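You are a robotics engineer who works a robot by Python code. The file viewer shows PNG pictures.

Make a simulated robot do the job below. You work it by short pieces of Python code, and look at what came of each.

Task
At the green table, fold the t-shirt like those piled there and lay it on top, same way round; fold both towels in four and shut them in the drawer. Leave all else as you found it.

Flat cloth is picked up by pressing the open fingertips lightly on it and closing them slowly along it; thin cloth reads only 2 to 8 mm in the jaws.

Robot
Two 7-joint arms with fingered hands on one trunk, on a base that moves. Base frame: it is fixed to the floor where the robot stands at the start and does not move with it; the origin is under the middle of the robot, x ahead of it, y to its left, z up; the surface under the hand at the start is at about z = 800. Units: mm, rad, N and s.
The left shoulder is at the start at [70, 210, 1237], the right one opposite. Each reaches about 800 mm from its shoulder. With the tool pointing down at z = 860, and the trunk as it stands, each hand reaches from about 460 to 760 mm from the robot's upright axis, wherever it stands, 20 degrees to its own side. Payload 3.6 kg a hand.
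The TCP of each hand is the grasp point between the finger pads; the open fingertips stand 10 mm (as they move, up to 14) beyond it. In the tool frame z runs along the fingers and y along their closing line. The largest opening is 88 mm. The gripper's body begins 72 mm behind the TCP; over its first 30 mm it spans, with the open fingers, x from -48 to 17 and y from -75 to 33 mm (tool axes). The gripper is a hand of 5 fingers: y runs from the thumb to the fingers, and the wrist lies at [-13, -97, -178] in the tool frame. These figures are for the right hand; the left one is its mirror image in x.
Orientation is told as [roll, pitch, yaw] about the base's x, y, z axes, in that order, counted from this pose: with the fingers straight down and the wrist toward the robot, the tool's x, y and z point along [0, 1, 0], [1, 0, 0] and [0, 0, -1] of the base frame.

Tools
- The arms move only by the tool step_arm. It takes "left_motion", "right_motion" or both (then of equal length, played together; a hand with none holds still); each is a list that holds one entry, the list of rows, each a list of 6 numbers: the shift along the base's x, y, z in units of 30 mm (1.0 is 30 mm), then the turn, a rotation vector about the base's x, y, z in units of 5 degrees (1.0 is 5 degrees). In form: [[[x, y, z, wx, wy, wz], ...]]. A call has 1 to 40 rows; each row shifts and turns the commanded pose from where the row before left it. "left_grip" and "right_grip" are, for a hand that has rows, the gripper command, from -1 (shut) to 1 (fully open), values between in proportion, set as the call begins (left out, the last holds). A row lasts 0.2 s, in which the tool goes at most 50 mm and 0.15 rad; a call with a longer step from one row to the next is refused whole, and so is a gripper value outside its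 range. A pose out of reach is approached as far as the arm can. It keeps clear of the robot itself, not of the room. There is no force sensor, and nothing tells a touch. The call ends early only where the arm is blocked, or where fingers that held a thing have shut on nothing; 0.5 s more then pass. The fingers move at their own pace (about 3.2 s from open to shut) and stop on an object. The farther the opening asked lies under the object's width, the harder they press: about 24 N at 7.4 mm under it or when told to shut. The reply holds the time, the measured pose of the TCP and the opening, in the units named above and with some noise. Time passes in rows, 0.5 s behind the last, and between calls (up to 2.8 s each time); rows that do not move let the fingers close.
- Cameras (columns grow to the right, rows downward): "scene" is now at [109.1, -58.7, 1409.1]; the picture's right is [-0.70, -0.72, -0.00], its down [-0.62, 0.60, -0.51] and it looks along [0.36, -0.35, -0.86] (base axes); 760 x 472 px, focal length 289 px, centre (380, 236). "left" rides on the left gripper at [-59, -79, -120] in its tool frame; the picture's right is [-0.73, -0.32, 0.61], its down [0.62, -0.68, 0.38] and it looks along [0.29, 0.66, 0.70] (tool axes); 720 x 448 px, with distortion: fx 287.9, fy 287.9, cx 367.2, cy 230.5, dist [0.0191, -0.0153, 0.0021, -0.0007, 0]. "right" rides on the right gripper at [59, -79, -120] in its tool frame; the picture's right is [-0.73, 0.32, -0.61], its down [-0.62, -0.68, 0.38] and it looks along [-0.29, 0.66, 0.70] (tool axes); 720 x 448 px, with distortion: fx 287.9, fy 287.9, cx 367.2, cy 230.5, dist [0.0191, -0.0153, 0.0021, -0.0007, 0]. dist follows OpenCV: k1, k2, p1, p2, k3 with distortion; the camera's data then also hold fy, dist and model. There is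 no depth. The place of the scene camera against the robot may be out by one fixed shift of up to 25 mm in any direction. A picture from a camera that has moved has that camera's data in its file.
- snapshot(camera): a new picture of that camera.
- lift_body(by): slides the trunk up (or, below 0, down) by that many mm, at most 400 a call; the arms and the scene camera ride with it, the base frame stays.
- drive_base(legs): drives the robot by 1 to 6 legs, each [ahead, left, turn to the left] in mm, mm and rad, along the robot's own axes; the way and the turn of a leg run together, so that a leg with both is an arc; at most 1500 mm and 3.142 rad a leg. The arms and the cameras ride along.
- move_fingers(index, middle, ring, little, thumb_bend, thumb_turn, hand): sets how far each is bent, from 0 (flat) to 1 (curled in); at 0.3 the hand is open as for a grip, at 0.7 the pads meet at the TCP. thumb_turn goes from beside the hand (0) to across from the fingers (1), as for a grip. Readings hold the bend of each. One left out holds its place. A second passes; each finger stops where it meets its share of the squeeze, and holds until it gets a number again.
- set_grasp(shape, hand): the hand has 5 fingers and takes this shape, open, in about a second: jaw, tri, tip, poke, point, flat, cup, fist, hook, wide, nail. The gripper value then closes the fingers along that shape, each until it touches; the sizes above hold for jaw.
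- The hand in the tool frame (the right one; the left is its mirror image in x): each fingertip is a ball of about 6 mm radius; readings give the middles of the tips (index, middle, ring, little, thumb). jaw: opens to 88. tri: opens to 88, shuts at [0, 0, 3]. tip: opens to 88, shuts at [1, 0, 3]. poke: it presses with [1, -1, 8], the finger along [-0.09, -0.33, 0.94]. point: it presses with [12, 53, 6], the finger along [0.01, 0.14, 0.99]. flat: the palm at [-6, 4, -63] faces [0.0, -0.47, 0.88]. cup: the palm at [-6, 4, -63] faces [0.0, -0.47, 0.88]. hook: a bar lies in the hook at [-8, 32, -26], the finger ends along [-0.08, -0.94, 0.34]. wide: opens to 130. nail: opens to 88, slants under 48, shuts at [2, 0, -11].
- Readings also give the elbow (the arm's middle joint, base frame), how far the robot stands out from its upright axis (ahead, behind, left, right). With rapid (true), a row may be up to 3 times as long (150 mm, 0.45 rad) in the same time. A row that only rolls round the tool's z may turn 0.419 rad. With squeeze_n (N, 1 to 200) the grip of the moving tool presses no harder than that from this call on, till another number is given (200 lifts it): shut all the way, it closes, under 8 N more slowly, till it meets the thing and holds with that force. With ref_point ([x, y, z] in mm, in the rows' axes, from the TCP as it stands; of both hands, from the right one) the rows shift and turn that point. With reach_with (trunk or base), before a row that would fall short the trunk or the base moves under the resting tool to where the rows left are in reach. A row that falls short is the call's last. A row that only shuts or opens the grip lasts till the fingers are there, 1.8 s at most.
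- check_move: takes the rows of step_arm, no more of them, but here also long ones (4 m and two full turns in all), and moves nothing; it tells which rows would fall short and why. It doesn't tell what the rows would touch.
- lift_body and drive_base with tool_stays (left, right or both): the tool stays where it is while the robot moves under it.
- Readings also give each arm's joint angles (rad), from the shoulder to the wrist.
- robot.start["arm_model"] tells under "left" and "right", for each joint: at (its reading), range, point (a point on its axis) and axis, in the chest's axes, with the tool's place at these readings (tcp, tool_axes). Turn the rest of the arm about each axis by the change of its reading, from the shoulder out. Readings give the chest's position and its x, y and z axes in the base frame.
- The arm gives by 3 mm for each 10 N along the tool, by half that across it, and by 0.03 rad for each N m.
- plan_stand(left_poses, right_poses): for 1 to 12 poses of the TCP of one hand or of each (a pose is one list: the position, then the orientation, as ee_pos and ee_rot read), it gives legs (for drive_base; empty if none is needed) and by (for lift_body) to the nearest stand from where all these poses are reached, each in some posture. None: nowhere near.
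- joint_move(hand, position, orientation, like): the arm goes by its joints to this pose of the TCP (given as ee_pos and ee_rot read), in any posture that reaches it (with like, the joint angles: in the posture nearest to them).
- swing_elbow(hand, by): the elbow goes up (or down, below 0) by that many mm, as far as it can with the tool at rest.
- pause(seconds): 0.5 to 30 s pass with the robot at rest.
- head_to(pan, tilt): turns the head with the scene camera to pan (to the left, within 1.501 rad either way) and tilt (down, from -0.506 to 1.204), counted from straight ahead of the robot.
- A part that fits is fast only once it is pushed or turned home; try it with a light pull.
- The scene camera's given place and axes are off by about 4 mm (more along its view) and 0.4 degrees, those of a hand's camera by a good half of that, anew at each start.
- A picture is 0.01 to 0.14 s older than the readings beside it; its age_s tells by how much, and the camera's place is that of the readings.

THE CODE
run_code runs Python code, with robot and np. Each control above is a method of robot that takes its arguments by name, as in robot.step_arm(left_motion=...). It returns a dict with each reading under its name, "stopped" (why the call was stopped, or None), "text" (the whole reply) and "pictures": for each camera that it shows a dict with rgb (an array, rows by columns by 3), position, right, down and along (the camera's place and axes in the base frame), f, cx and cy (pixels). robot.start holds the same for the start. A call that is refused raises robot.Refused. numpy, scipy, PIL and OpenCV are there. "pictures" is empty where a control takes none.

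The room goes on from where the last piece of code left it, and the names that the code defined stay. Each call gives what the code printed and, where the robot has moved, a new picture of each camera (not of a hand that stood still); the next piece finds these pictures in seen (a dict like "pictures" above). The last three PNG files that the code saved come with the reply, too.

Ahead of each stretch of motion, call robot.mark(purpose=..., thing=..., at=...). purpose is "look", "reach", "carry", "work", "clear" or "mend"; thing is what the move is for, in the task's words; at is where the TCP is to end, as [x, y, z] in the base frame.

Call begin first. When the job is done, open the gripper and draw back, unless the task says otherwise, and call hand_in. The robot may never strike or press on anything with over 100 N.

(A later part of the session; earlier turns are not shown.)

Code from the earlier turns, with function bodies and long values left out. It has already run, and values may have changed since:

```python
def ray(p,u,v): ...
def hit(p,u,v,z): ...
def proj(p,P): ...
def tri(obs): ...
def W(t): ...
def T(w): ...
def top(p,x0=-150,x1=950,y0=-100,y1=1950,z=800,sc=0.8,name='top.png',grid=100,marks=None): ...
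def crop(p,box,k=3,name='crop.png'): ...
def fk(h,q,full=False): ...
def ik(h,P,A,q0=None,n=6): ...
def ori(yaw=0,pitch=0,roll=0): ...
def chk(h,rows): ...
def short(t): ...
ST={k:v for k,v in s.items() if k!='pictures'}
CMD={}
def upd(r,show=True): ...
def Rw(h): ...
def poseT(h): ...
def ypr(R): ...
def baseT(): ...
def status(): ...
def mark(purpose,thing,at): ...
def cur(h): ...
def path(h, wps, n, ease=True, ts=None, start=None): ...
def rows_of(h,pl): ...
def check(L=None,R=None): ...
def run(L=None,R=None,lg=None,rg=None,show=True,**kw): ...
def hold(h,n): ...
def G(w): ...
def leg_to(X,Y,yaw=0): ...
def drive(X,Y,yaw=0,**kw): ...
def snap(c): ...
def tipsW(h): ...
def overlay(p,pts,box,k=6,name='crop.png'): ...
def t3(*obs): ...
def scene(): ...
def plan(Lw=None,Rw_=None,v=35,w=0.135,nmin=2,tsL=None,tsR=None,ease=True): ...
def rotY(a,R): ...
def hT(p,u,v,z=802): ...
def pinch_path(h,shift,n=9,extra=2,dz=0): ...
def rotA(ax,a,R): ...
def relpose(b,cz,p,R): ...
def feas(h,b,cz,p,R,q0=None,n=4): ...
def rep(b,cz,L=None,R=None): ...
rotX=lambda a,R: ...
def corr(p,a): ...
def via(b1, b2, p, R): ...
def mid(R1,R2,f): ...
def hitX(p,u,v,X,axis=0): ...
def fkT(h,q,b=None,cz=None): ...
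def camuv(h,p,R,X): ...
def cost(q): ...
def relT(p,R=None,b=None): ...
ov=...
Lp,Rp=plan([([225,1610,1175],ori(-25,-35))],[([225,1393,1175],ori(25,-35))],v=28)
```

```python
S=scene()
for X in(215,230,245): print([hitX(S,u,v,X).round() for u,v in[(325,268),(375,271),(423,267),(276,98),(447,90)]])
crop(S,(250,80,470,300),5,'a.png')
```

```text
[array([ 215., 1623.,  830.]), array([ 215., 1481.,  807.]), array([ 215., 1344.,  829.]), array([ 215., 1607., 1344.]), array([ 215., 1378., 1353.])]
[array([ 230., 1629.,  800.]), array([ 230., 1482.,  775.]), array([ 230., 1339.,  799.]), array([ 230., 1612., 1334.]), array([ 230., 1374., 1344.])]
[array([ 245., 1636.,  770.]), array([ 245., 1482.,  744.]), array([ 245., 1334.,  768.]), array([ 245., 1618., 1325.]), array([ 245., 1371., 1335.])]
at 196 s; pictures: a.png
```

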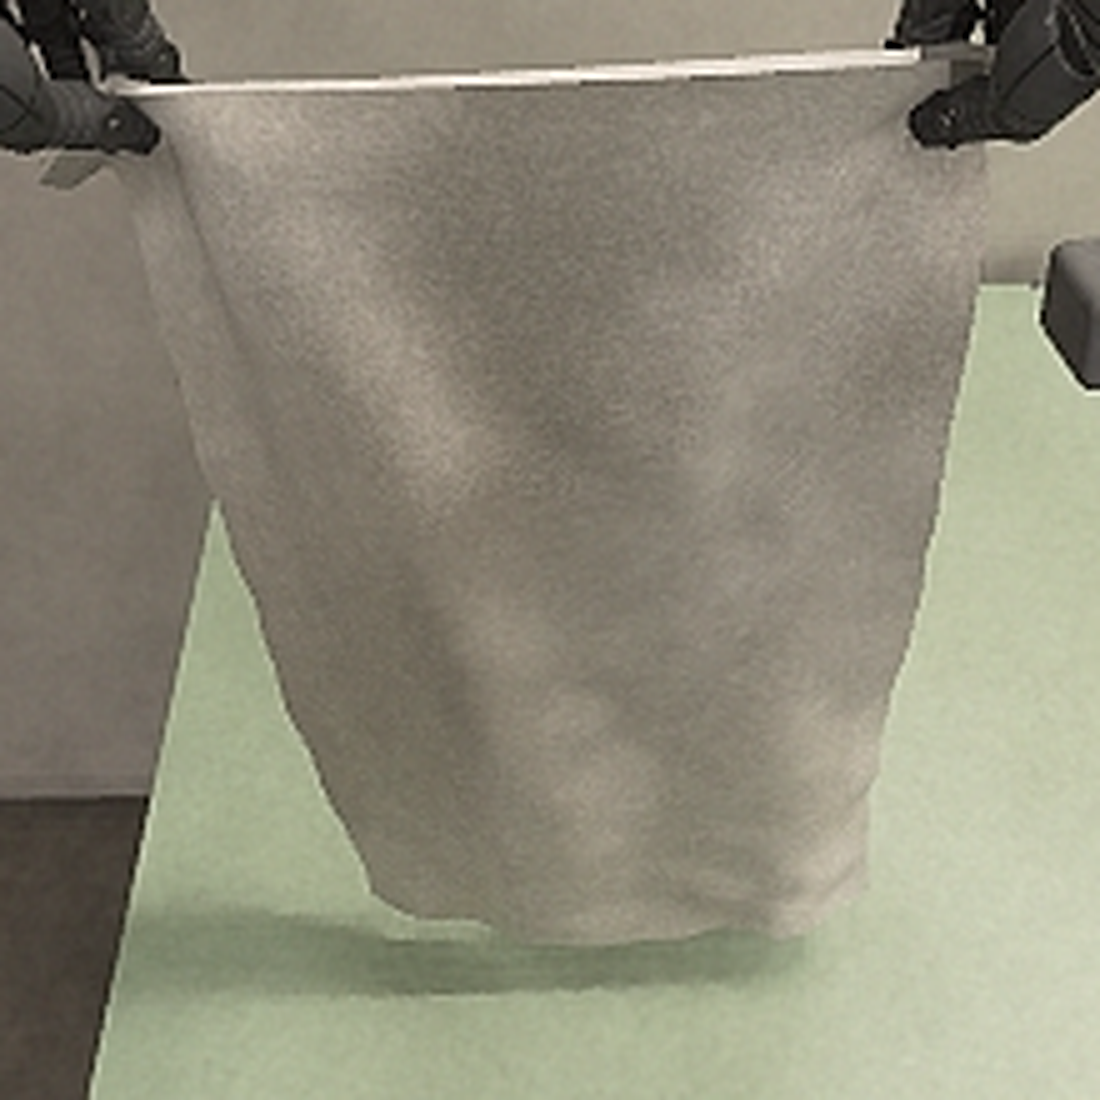

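```python
mark('carry','white towel',[225,990,1335])
drive(-280,1075,0)
S=scene()
print([hitX(S,u,v,225).round() for u,v in[(325,268),(375,271),(423,267)]])
```

```text
l [ 223.  1211.6 1335.3] [-24.4 -35.2  -0.1] w 0.0 elb [ -71. 1557. 1418.] q [ 1.74  1.18 -1.63  2.4   0.55 -0.84  1.25]
r [ 225.4  995.2 1335.3] [ 25.8 -35.    0. ] w 0.0 elb [ -18.  626. 1373.] q [ 1.41  0.97 -1.27  2.37  0.54 -1.04  1.16]
base [-2.8700e+02  1.0762e+03 -1.0000e-01] chest z 1396.1 t 198.6
[array([ 225., 1229.,  806.]), array([ 225., 1082.,  786.]), array([225., 942., 812.])]
at 199 s; pictures: scene, right, left
```

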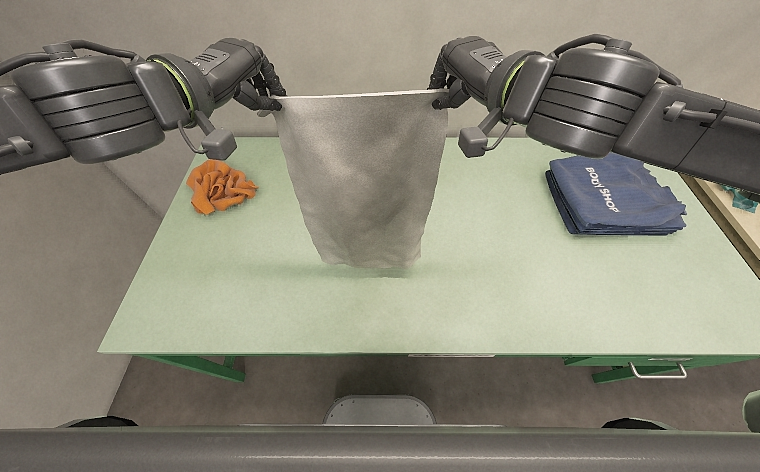

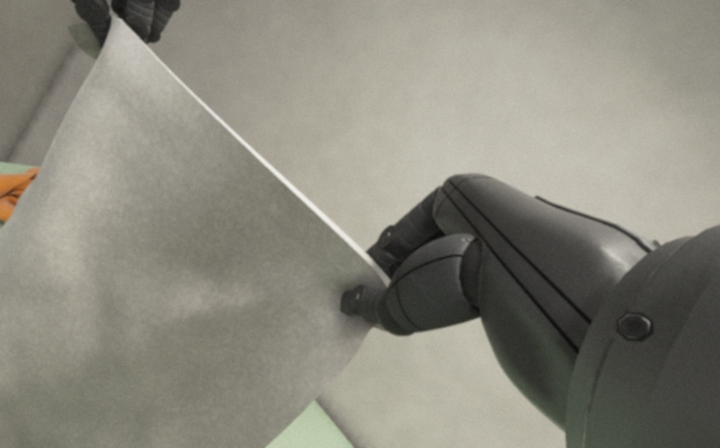

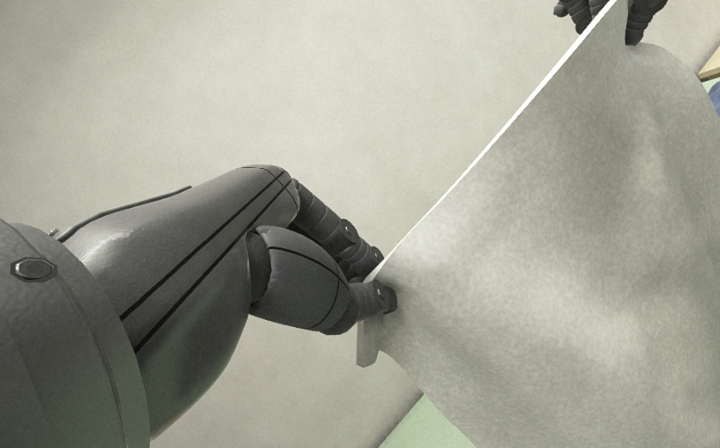

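```python
ts=[.13,.33,.64,1]
def pair(xs,yL,yR,dzR=0,yaw=22):
    return [([x,yL,z],ori(-yaw,p)) for x,z,p in xs],[([x,yR,z+dzR],ori(yaw,p)) for x,z,p in xs]
Lw,Rw2=pair([(200,1300,-33),(232,1255,-32),(330,1165,-30),(462,1062,-30)],1211,996,-9)
Lp,Rp=plan(Lw,Rw2,v=22,tsL=ts,tsR=ts)
print(len(Lp))
if check(Lp,Rp):
    mark('work','white towel',[462,996,1053])
    run(Lp,Rp)
    S=scene();top(S,0,700,750,1450,sc=1.5,grid=50);
```

```text
27
every row is in reach
l [ 461.9 1208.  1062. ] [-22.  -30.1   0.2] w 0.0 elb [  54. 1392. 1281.] q [ 1.17  0.46 -1.59  0.93  0.   -0.13  1.44]
r [ 462.   993.5 1052.9] [ 21.7 -30.1   0.4] w 0.0 elb [  56.  793. 1260.] q [ 1.09  0.32 -1.45  0.86  0.14 -0.18  1.16]
base [-2.870e+02  1.076e+03 -1.000e-01] chest z 1395.2 t 208.2
at 208 s; pictures: scene, right, left, top.png
```

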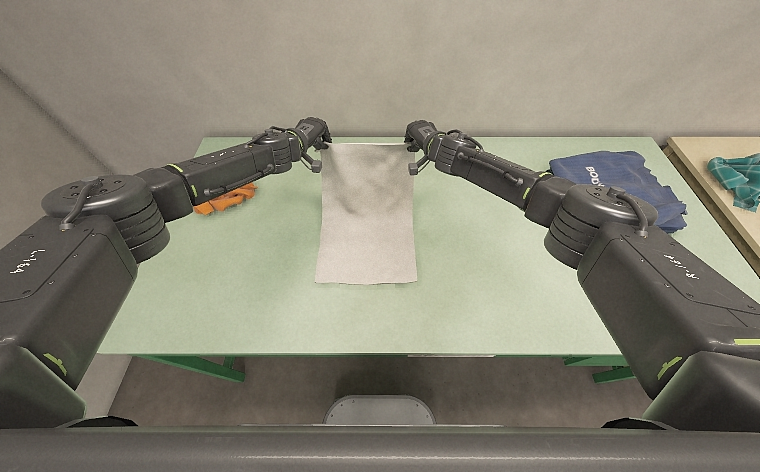

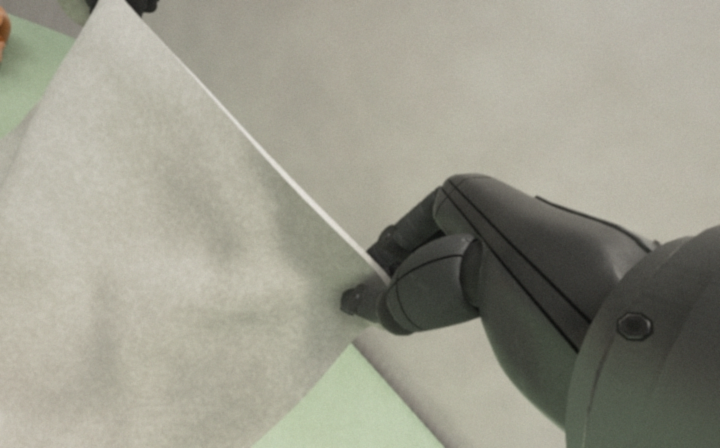

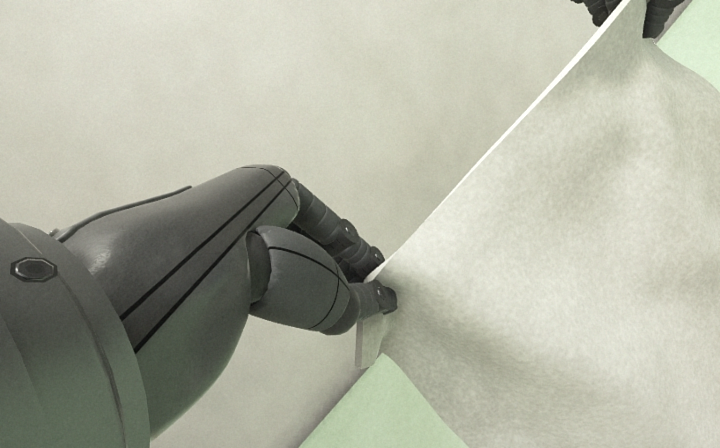

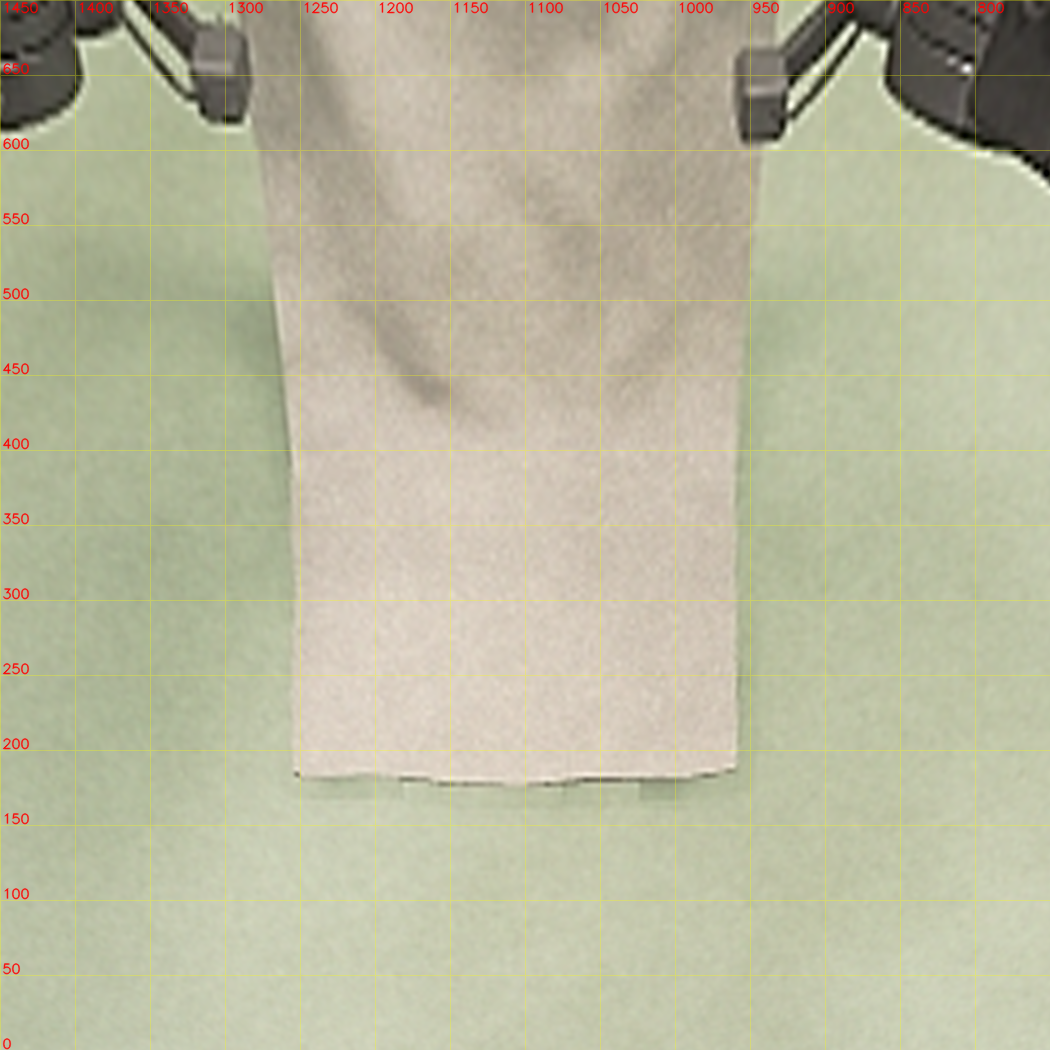

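```python
ts=[.12,.42,.72,1]
xs=[(440,1030,-33),(335,992,-42),(250,920,-47),(207,838,-45)]
Lw=[([x,1209,z],ori(-20,p)) for x,z,p in xs];Rw2=[([x+dx,995,z+dz],ori(20,p)) for (x,z,p),dx,dz in zip(xs,(0,4,7,9),(-9,-8,-5,0))]
Lp,Rp=plan(Lw,Rw2,v=22,tsL=ts,tsR=ts)
print(len(Lp))
if check(Lp,Rp):
    mark('work','white towel',[216,995,838])
    run(Lp,Rp)
    S=scene();top(S,0,700,750,1450,sc=1.5,grid=50);
```

```text
23
every row is in reach
l [ 206.6 1206.6  837.6] [-19.9 -44.8  -0.2] w 0.0 elb [-193. 1280. 1088.] q [-0.04 -0.01  0.03  0.99 -0.73  0.58  0.57]
r [215.4 991.7 837.3] [ 19.8 -45.1   0.3] w 0.0 elb [-180.  880. 1090.] q [ 0.01 -0.04 -0.12  0.92 -0.46  0.53  0.34]
base [-2.870e+02  1.076e+03 -1.000e-01] chest z 1395.9 t 214.1
at 214 s; pictures: scene, right, left, top.png
```

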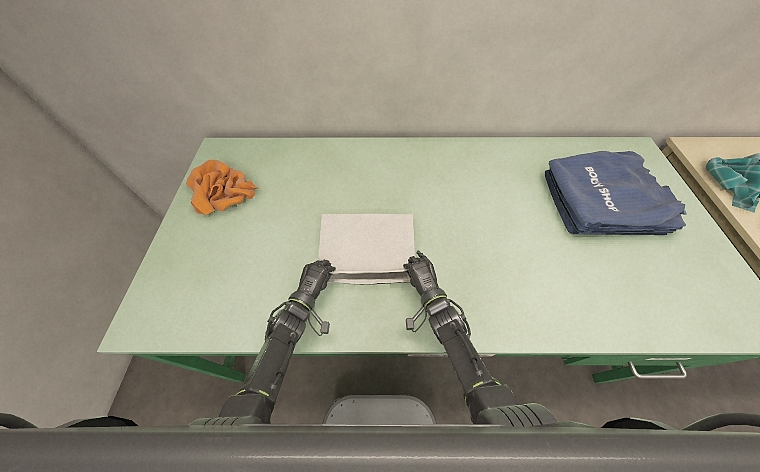

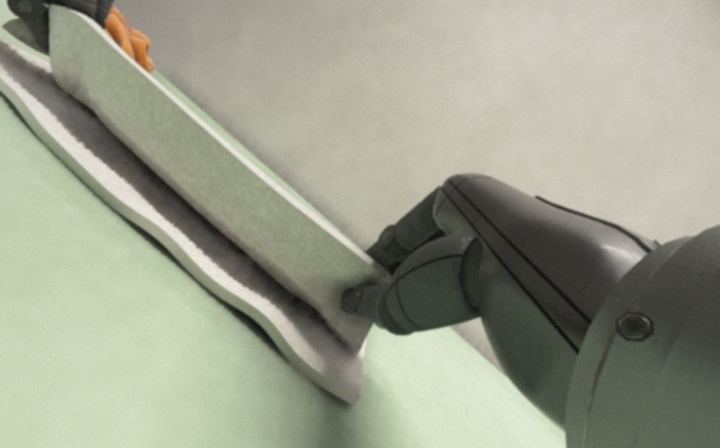

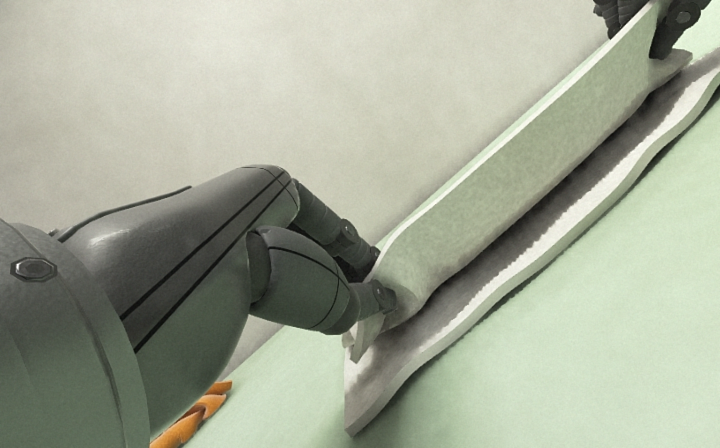

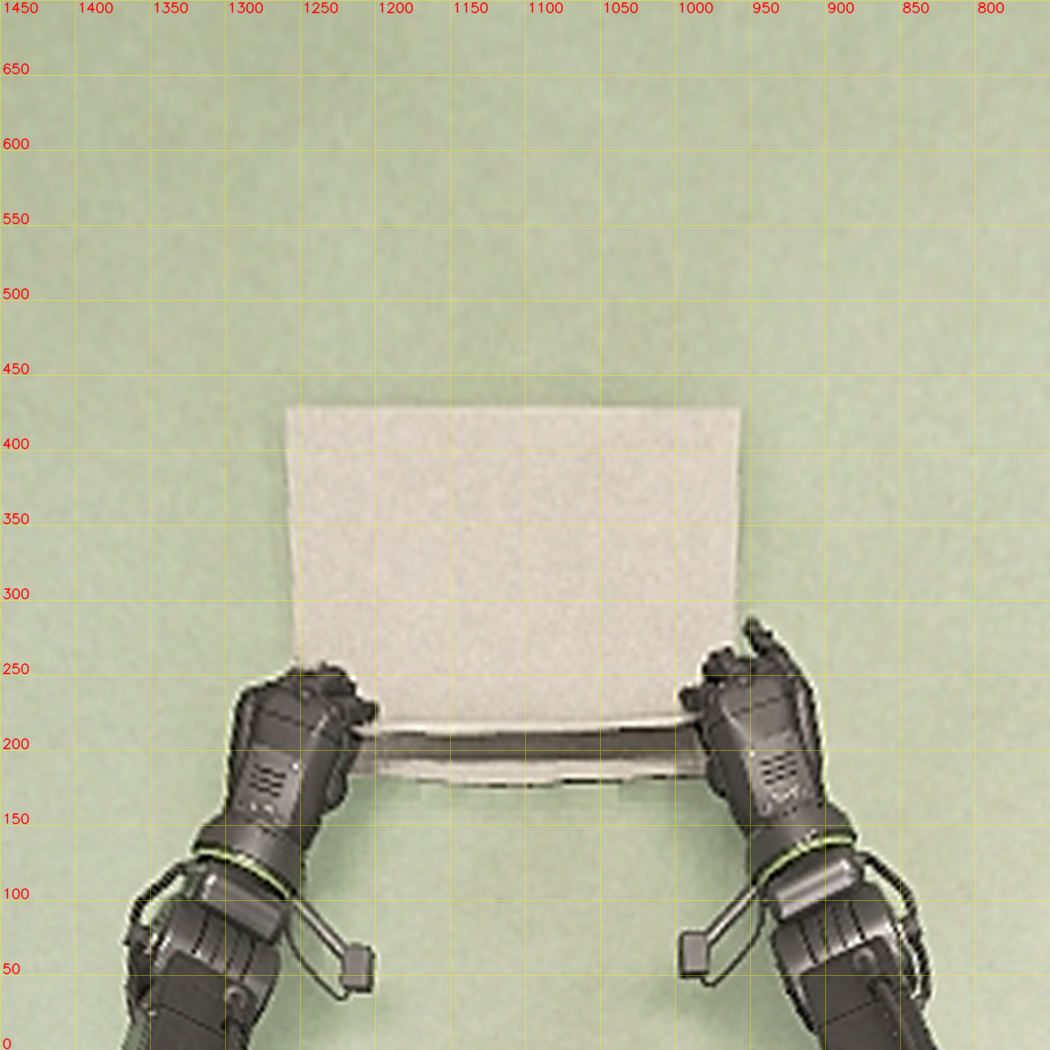

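```python
mark('clear','white towel',[150,995,900])
run(path('left',[([200,1209,834],None)],4),path('right',[([209,995,834],None)],4),G(22),G(22),show=False)
Lp,Rp=plan([([155,1215,838],None),([120,1290,930],ori(-22,-35))],[([163,988,838],None),([120,880,930],ori(22,-35))],v=26,tsL=[.35,1],tsR=[.35,1])
if check(Lp,Rp): run(Lp,Rp)
S=scene();top(S,0,700,750,1450,sc=1.5,grid=50);
```

```text
every row is in reach
l [ 119.  1287.3  930.4] [-22.  -34.9   0.3] w 23.8 elb [-300. 1439. 1145.] q [-0.45  0.55 -0.22  1.8  -0.68  0.06  1.05]
r [119.2 876.8 930.3] [ 22.1 -35.   -0.1] w 22.2 elb [-296.  711. 1142.] q [-0.42  0.55 -0.27  1.8  -0.25  0.03  0.62]
base [-2.870e+02  1.076e+03 -1.000e-01] chest z 1395.9 t 218.6
at 219 s; pictures: scene, right, left, top.png
```

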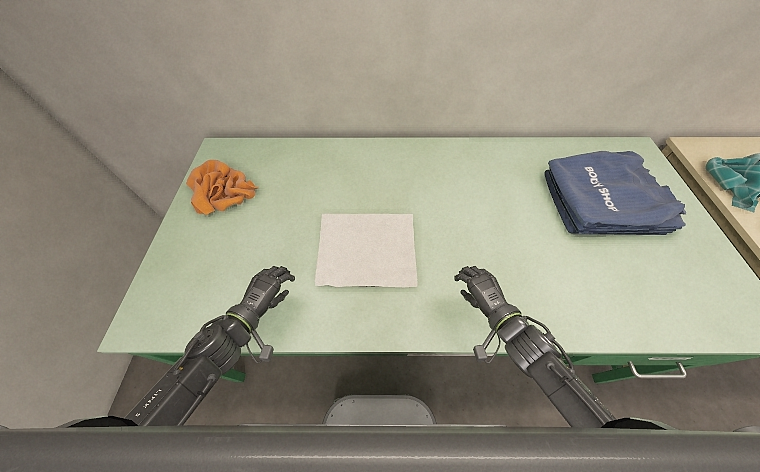

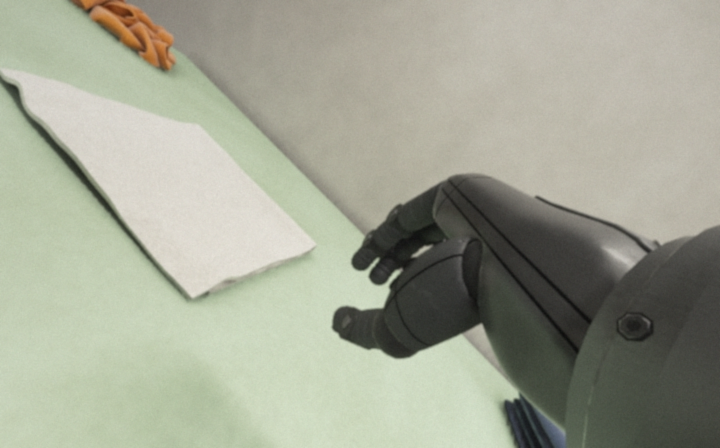

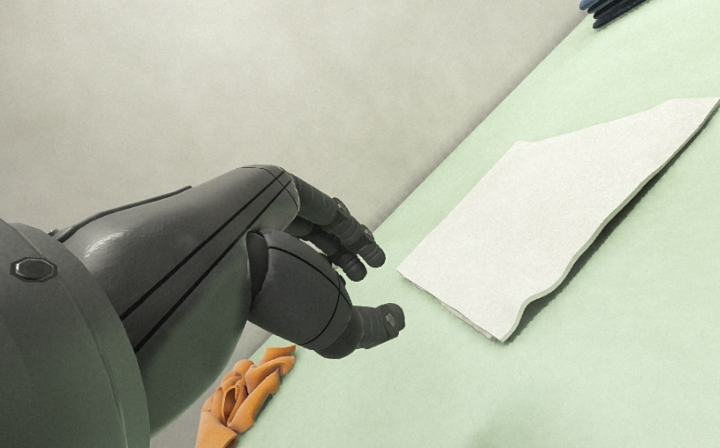

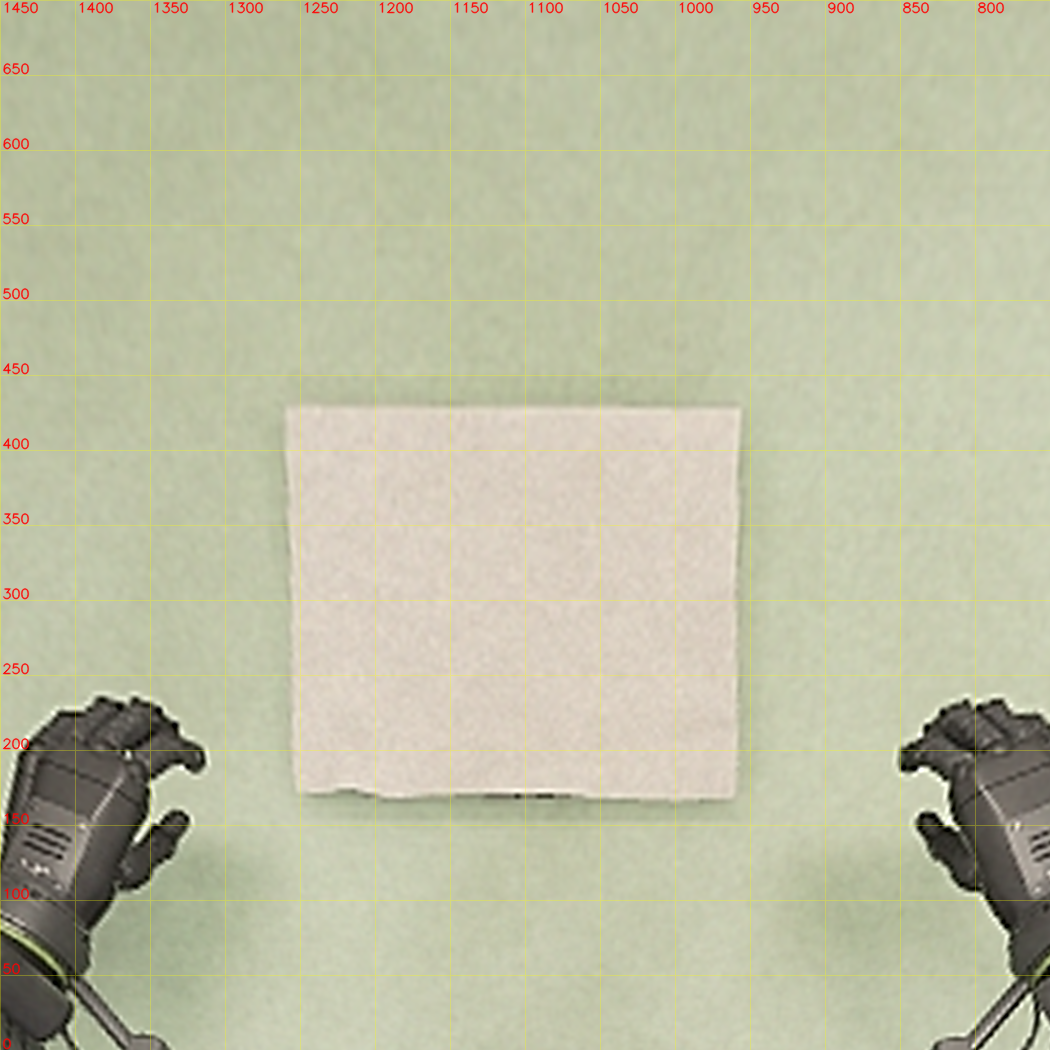

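```python
eL=relT([480,290,1115],ori(-28,-15));eR=relT([480,-200,1115],ori(22,-15))
Lp,Rp=plan([eL],[eR],v=36)
if check(Lp,Rp):
    mark('reach','orange towel',[420,1730,960])
    run(Lp,Rp,G(55),G(55),show=False)
    drive(-70,1440,0)
    upd(robot.lift_body(by=-150));CMD.clear()
    S6=scene();L6=snap('left');R6=snap('right');crop(S6,(230,170,390,300),8,'a.png')
```

```text
every row is in reach
l [ 408.2 1721.8 1116.4] [-28.3 -15.    0.4] w 54.2 elb [  54. 1946. 1356.] q [ 0.65  1.45 -1.06  2.09  0.93 -0.39  0.42]
r [ 406.7 1230.5 1115.3] [ 21.8 -15.1   0.2] w 54.6 elb [  70.  967. 1239.] q [ 0.26  1.04 -0.55  2.24  0.55 -0.9   0.6 ]
base [-6.5000e+01  1.4356e+03 -2.0000e-01] chest z 1395.9 t 223.6
l [ 409.8 1724.3  966.2] [-28.3 -15.    0.3] w 54.2 elb [  55. 1947. 1207.] q [ 0.66  1.46 -1.06  2.09  0.94 -0.39  0.42]
r [ 408.7 1233.2  966.1] [ 21.8 -15.1   0.1] w 54.6 elb [  71.  968. 1089.] q [ 0.26  1.04 -0.56  2.24  0.55 -0.91  0.6 ]
base [-6.4900e+01  1.4359e+03 -2.0000e-01] chest z 1245.5 t 225.9
at 226 s; pictures: scene, right, left, a.png
```

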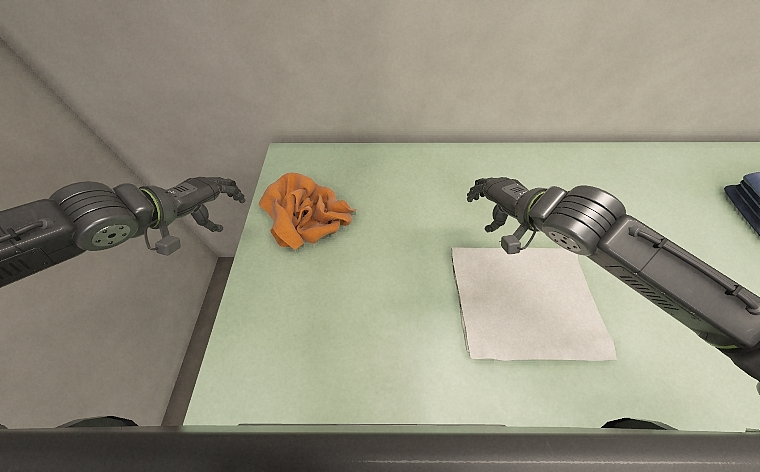

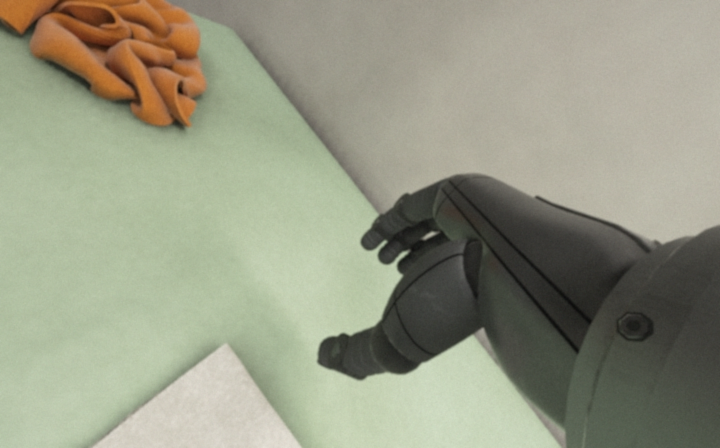

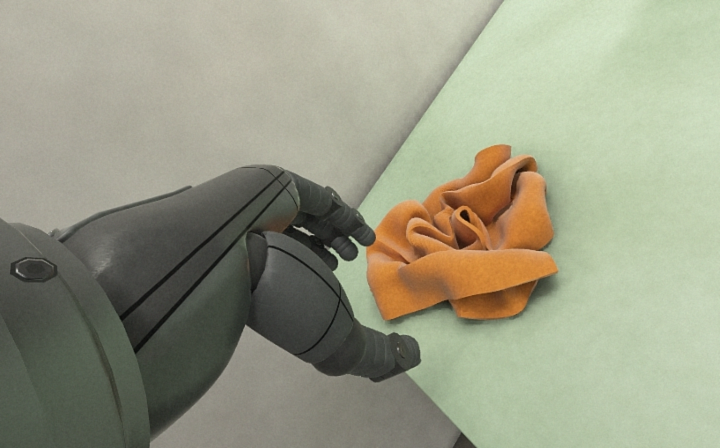

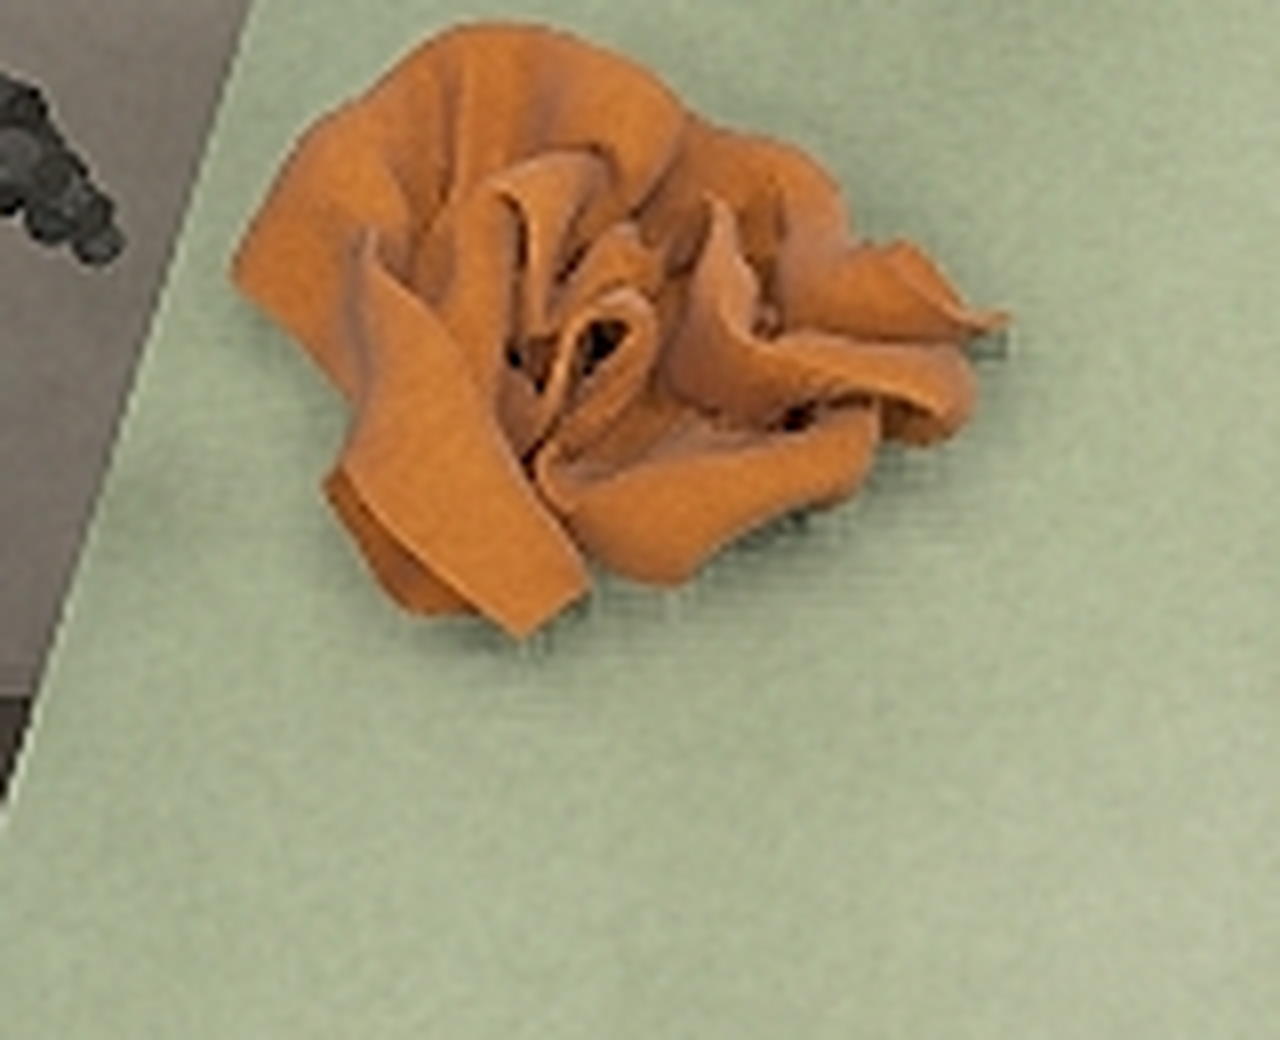

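```python
crop(L6,(350,130,580,335),6,'a.png');crop(R6,(0,0,230,150),7,'b.png')
P1=t3((L6,385,321),(S6,259,204.5));P2=t3((L6,558,271),(S6,295,249.5));P3=t3((R6,188,128),(S6,356,209.5))
t3((L6,548,253),(S6,303.5,243));t3((L6,449,299),(S6,273,227))
```

```text
[ 561.1 1755.6  804.7] [1.1 1.1]
[ 409.9 1630.5  818. ] [0.5 0.5]
[ 534.7 1489.5  811.8] [1.1 1.1]
[ 429.5 1614.2  812.3] [2.2 2.2]
[ 476.4 1695.1  824.7] [4. 4.]
at 226 s; pictures: a.png, b.png
```

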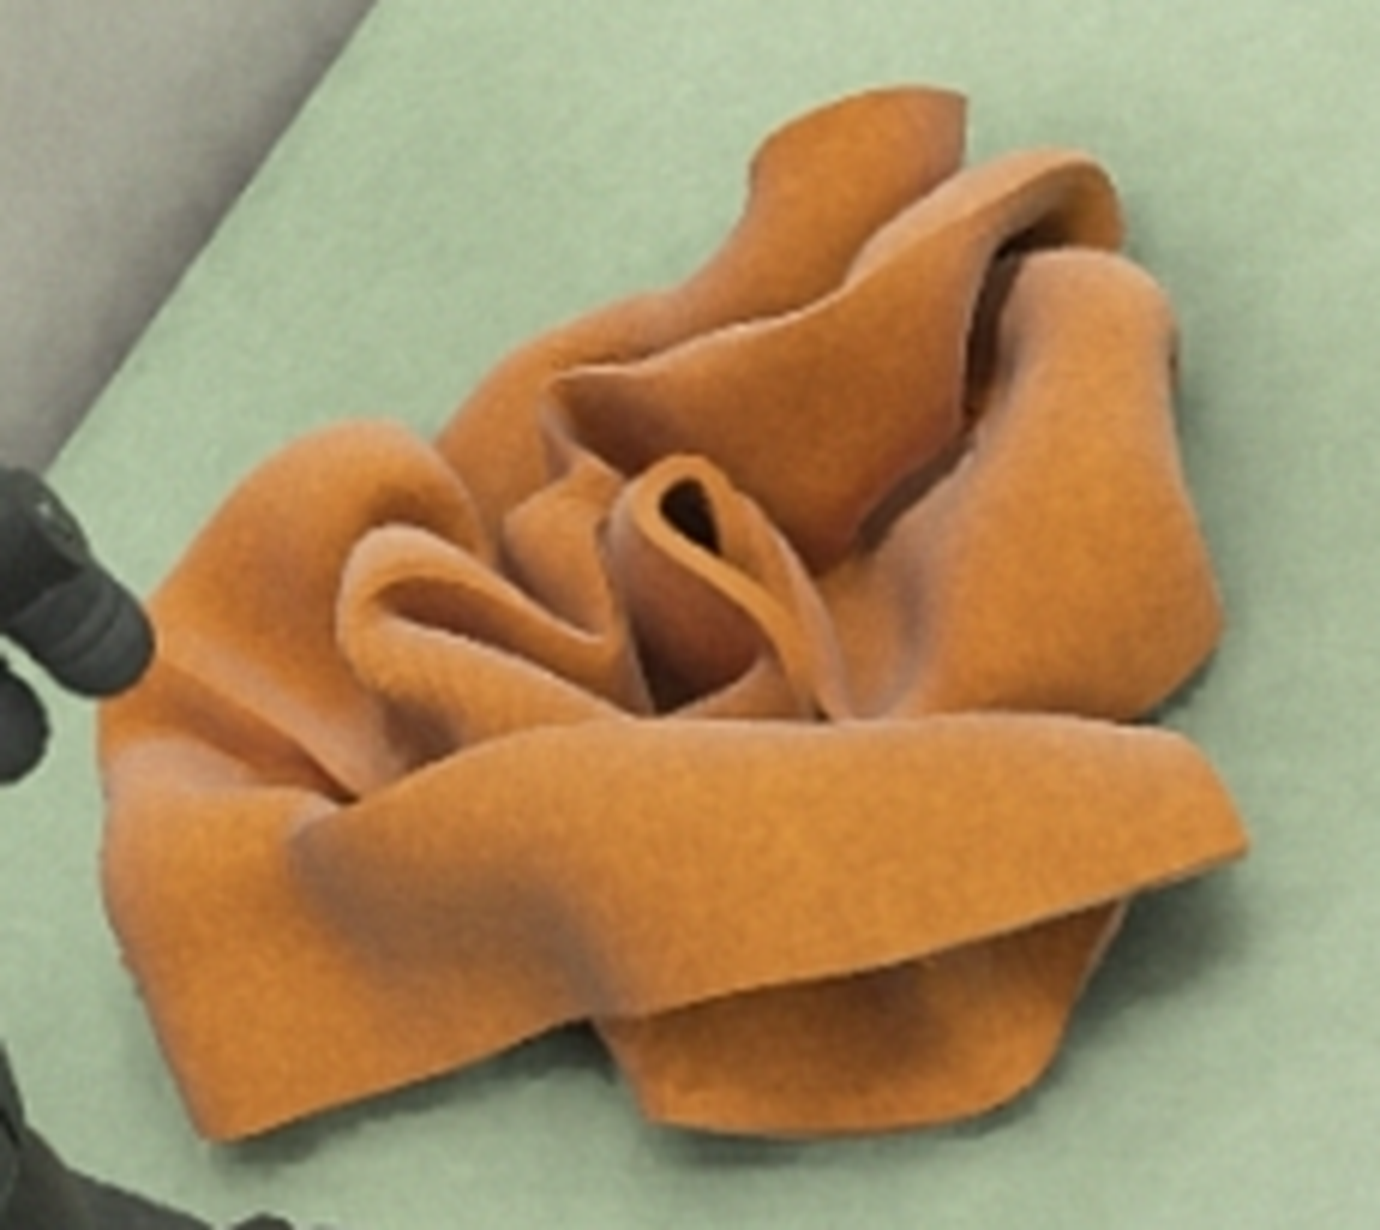

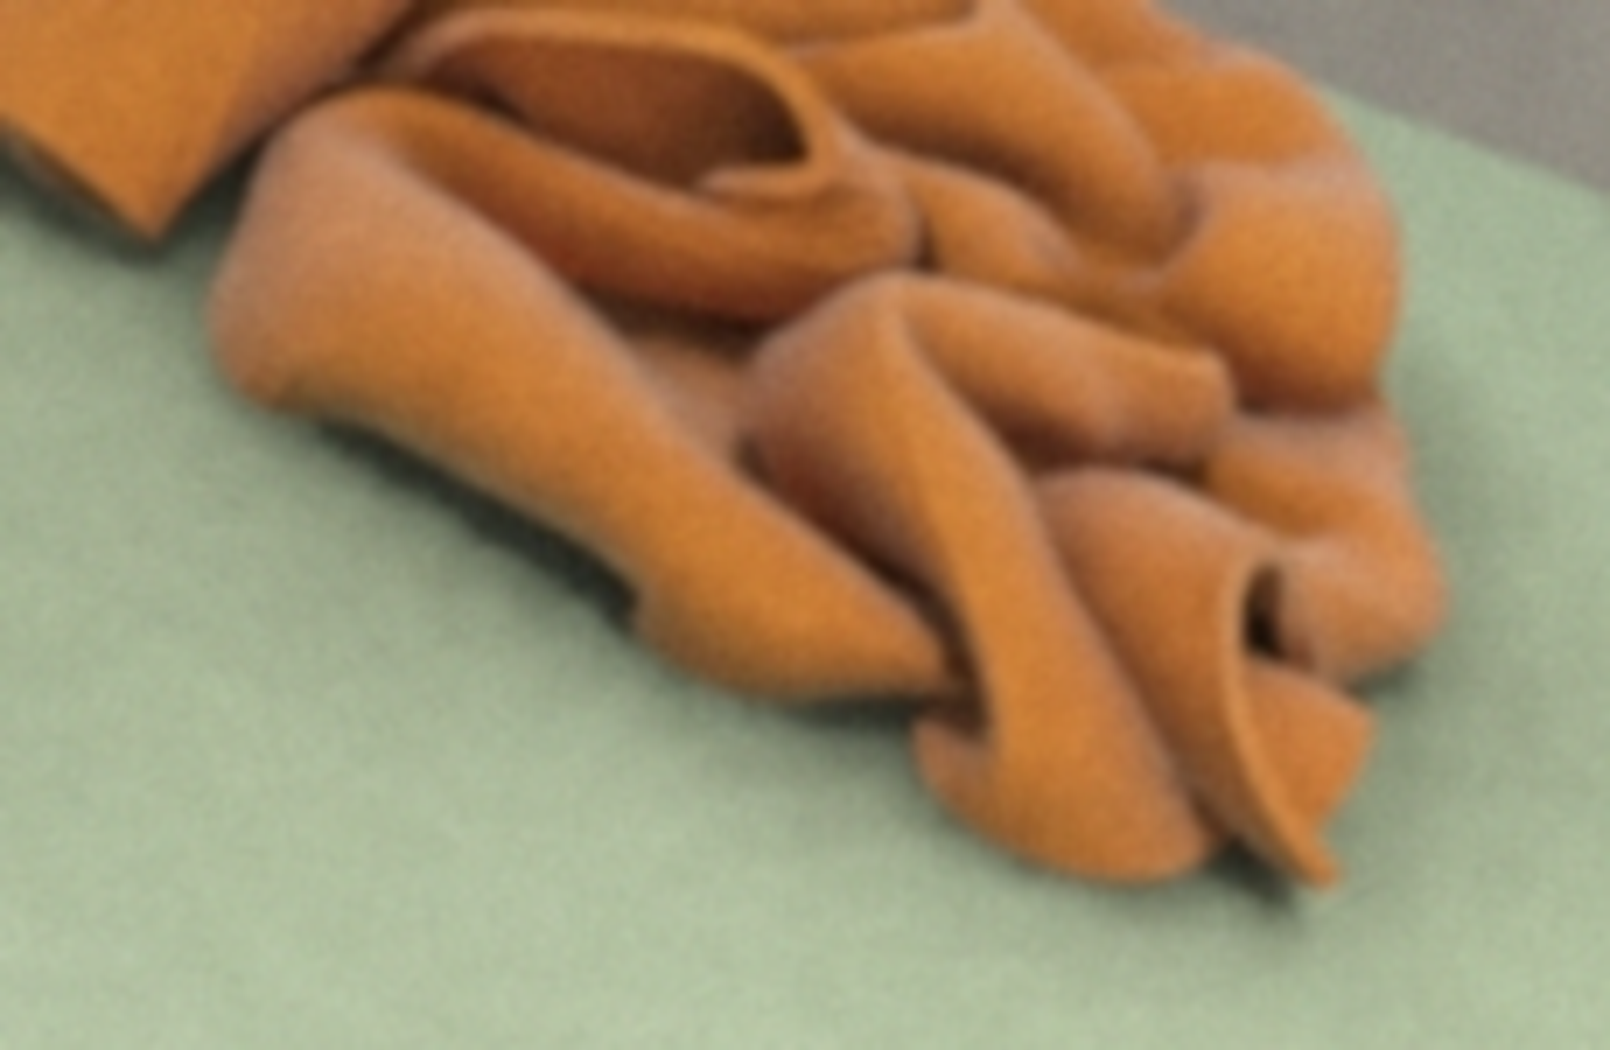

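```python
Rg=ori(20,-25)
_,Rp=plan(None,[([405,1520,940],ori(21,-20)),([412,1628,868],Rg),([420,1632,845],Rg)],v=32,tsR=[.55,.88,1])
if check(None,Rp):
    mark('reach','orange towel',[420,1632,845])
    run(None,Rp,None,G(46))
    r=snap('right');ov(r,[P2,[429.5,1614,812],[440,1635,826]],(220,150,480,410),4,'a.png')
```

```text
every row is in reach
l [ 410.  1724.8  964.8] [-28.3 -15.    0.2] w 54.2 elb [  56. 1946. 1206.] q [ 0.66  1.45 -1.06  2.09  0.92 -0.4   0.43]
r [ 419.4 1631.2  843.2] [ 20.2 -25.   -0.2] w 45.2 elb [ 188. 1284. 1007.] q [ 0.64 -0.1  -1.43  1.29 -0.42 -1.04  1.34]
base [-6.4900e+01  1.4359e+03 -2.0000e-01] chest z 1246.1 t 231.0
at 231 s; pictures: scene, right, a.png
```

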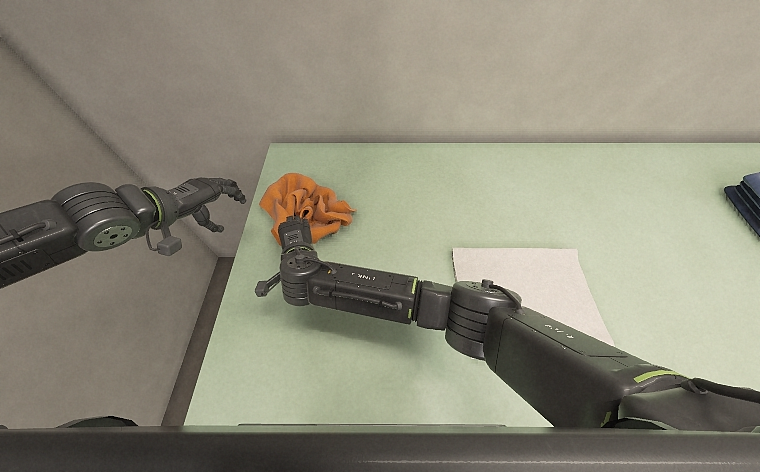

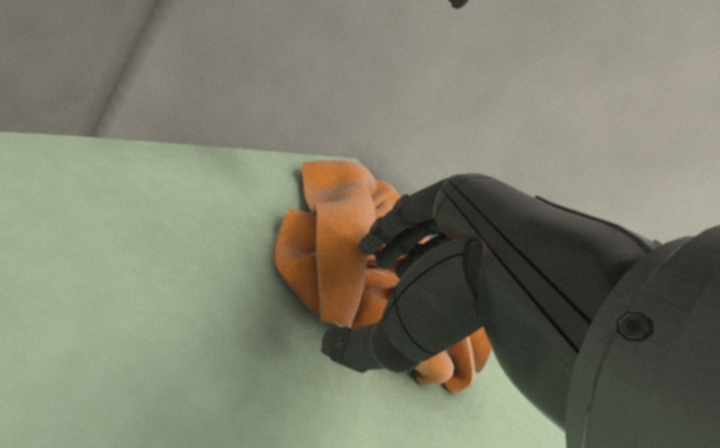

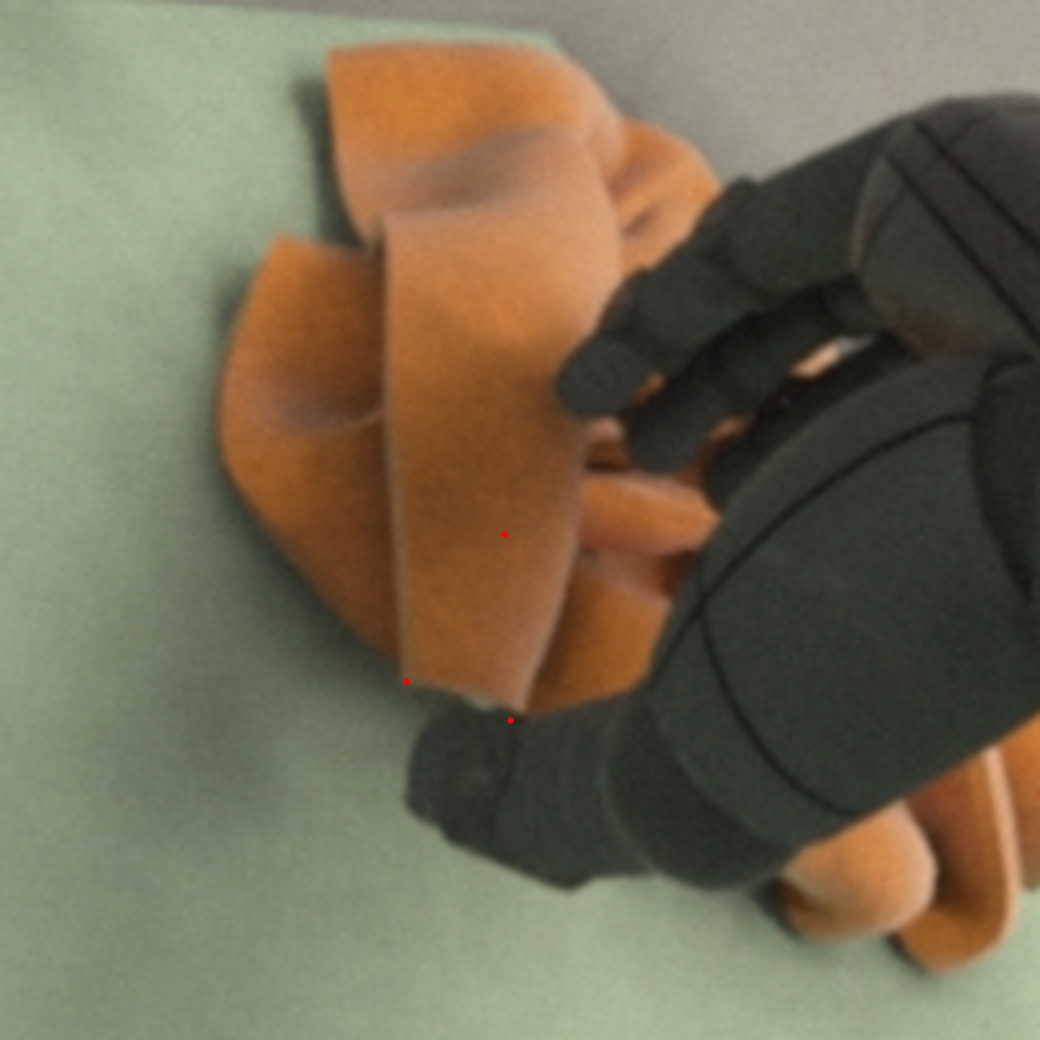

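```python
mark('reach','orange towel',[424,1636,823])
run(None,path('right',[([424,1636,823],None)],3),show=False)
print(T(tipsW('right')).round())
run(None,hold('right',9),None,-1)
```

```text
[[ 448. 1649.  833.]
 [ 452. 1636.  832.]
 [ 456. 1623.  835.]
 [ 458. 1610.  844.]
 [ 399. 1626.  808.]]
l [ 410.  1724.8  964.7] [-28.3 -15.    0.2] w 54.2 elb [  56. 1946. 1206.] q [ 0.66  1.45 -1.06  2.09  0.92 -0.4   0.43]
r [ 423.4 1634.9  821.5] [ 20.2 -25.   -0.2] w 0.0 elb [ 194. 1292. 1013.] q [ 0.68 -0.13 -1.51  1.18 -0.42 -1.    1.45]
base [-6.4900e+01  1.4359e+03 -2.0000e-01] chest z 1245.8 t 238.7
at 239 s; pictures: scene, right
```

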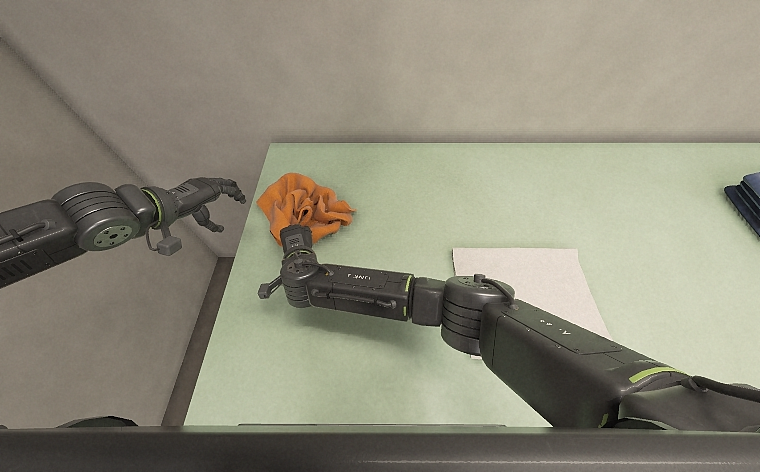

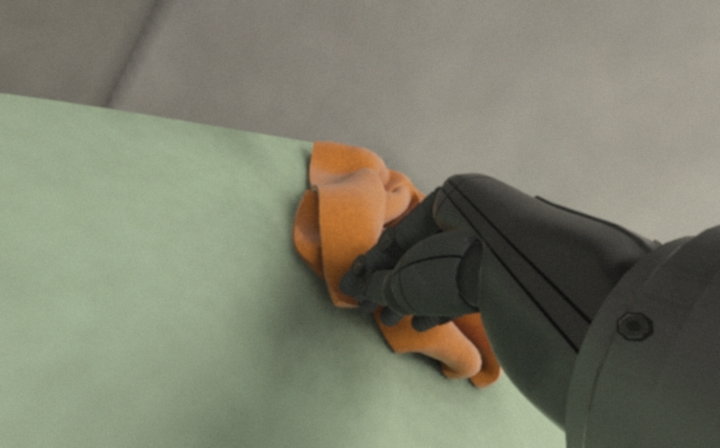

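```python
r=snap('right');l=snap('left');crop(r,(270,200,470,380),6,'a.png');crop(l,(350,130,650,350),5,'b.png');print(ST['right_bend'],T(tipsW('right')).round())
```

```text
[0.71, 0.71, 0.72, 0.72, 0.7, 1.0] [[ 423. 1641.  818.]
 [ 428. 1628.  818.]
 [ 431. 1612.  820.]
 [ 431. 1600.  830.]
 [ 426. 1634.  820.]]
at 241 s; pictures: a.png, b.png
```

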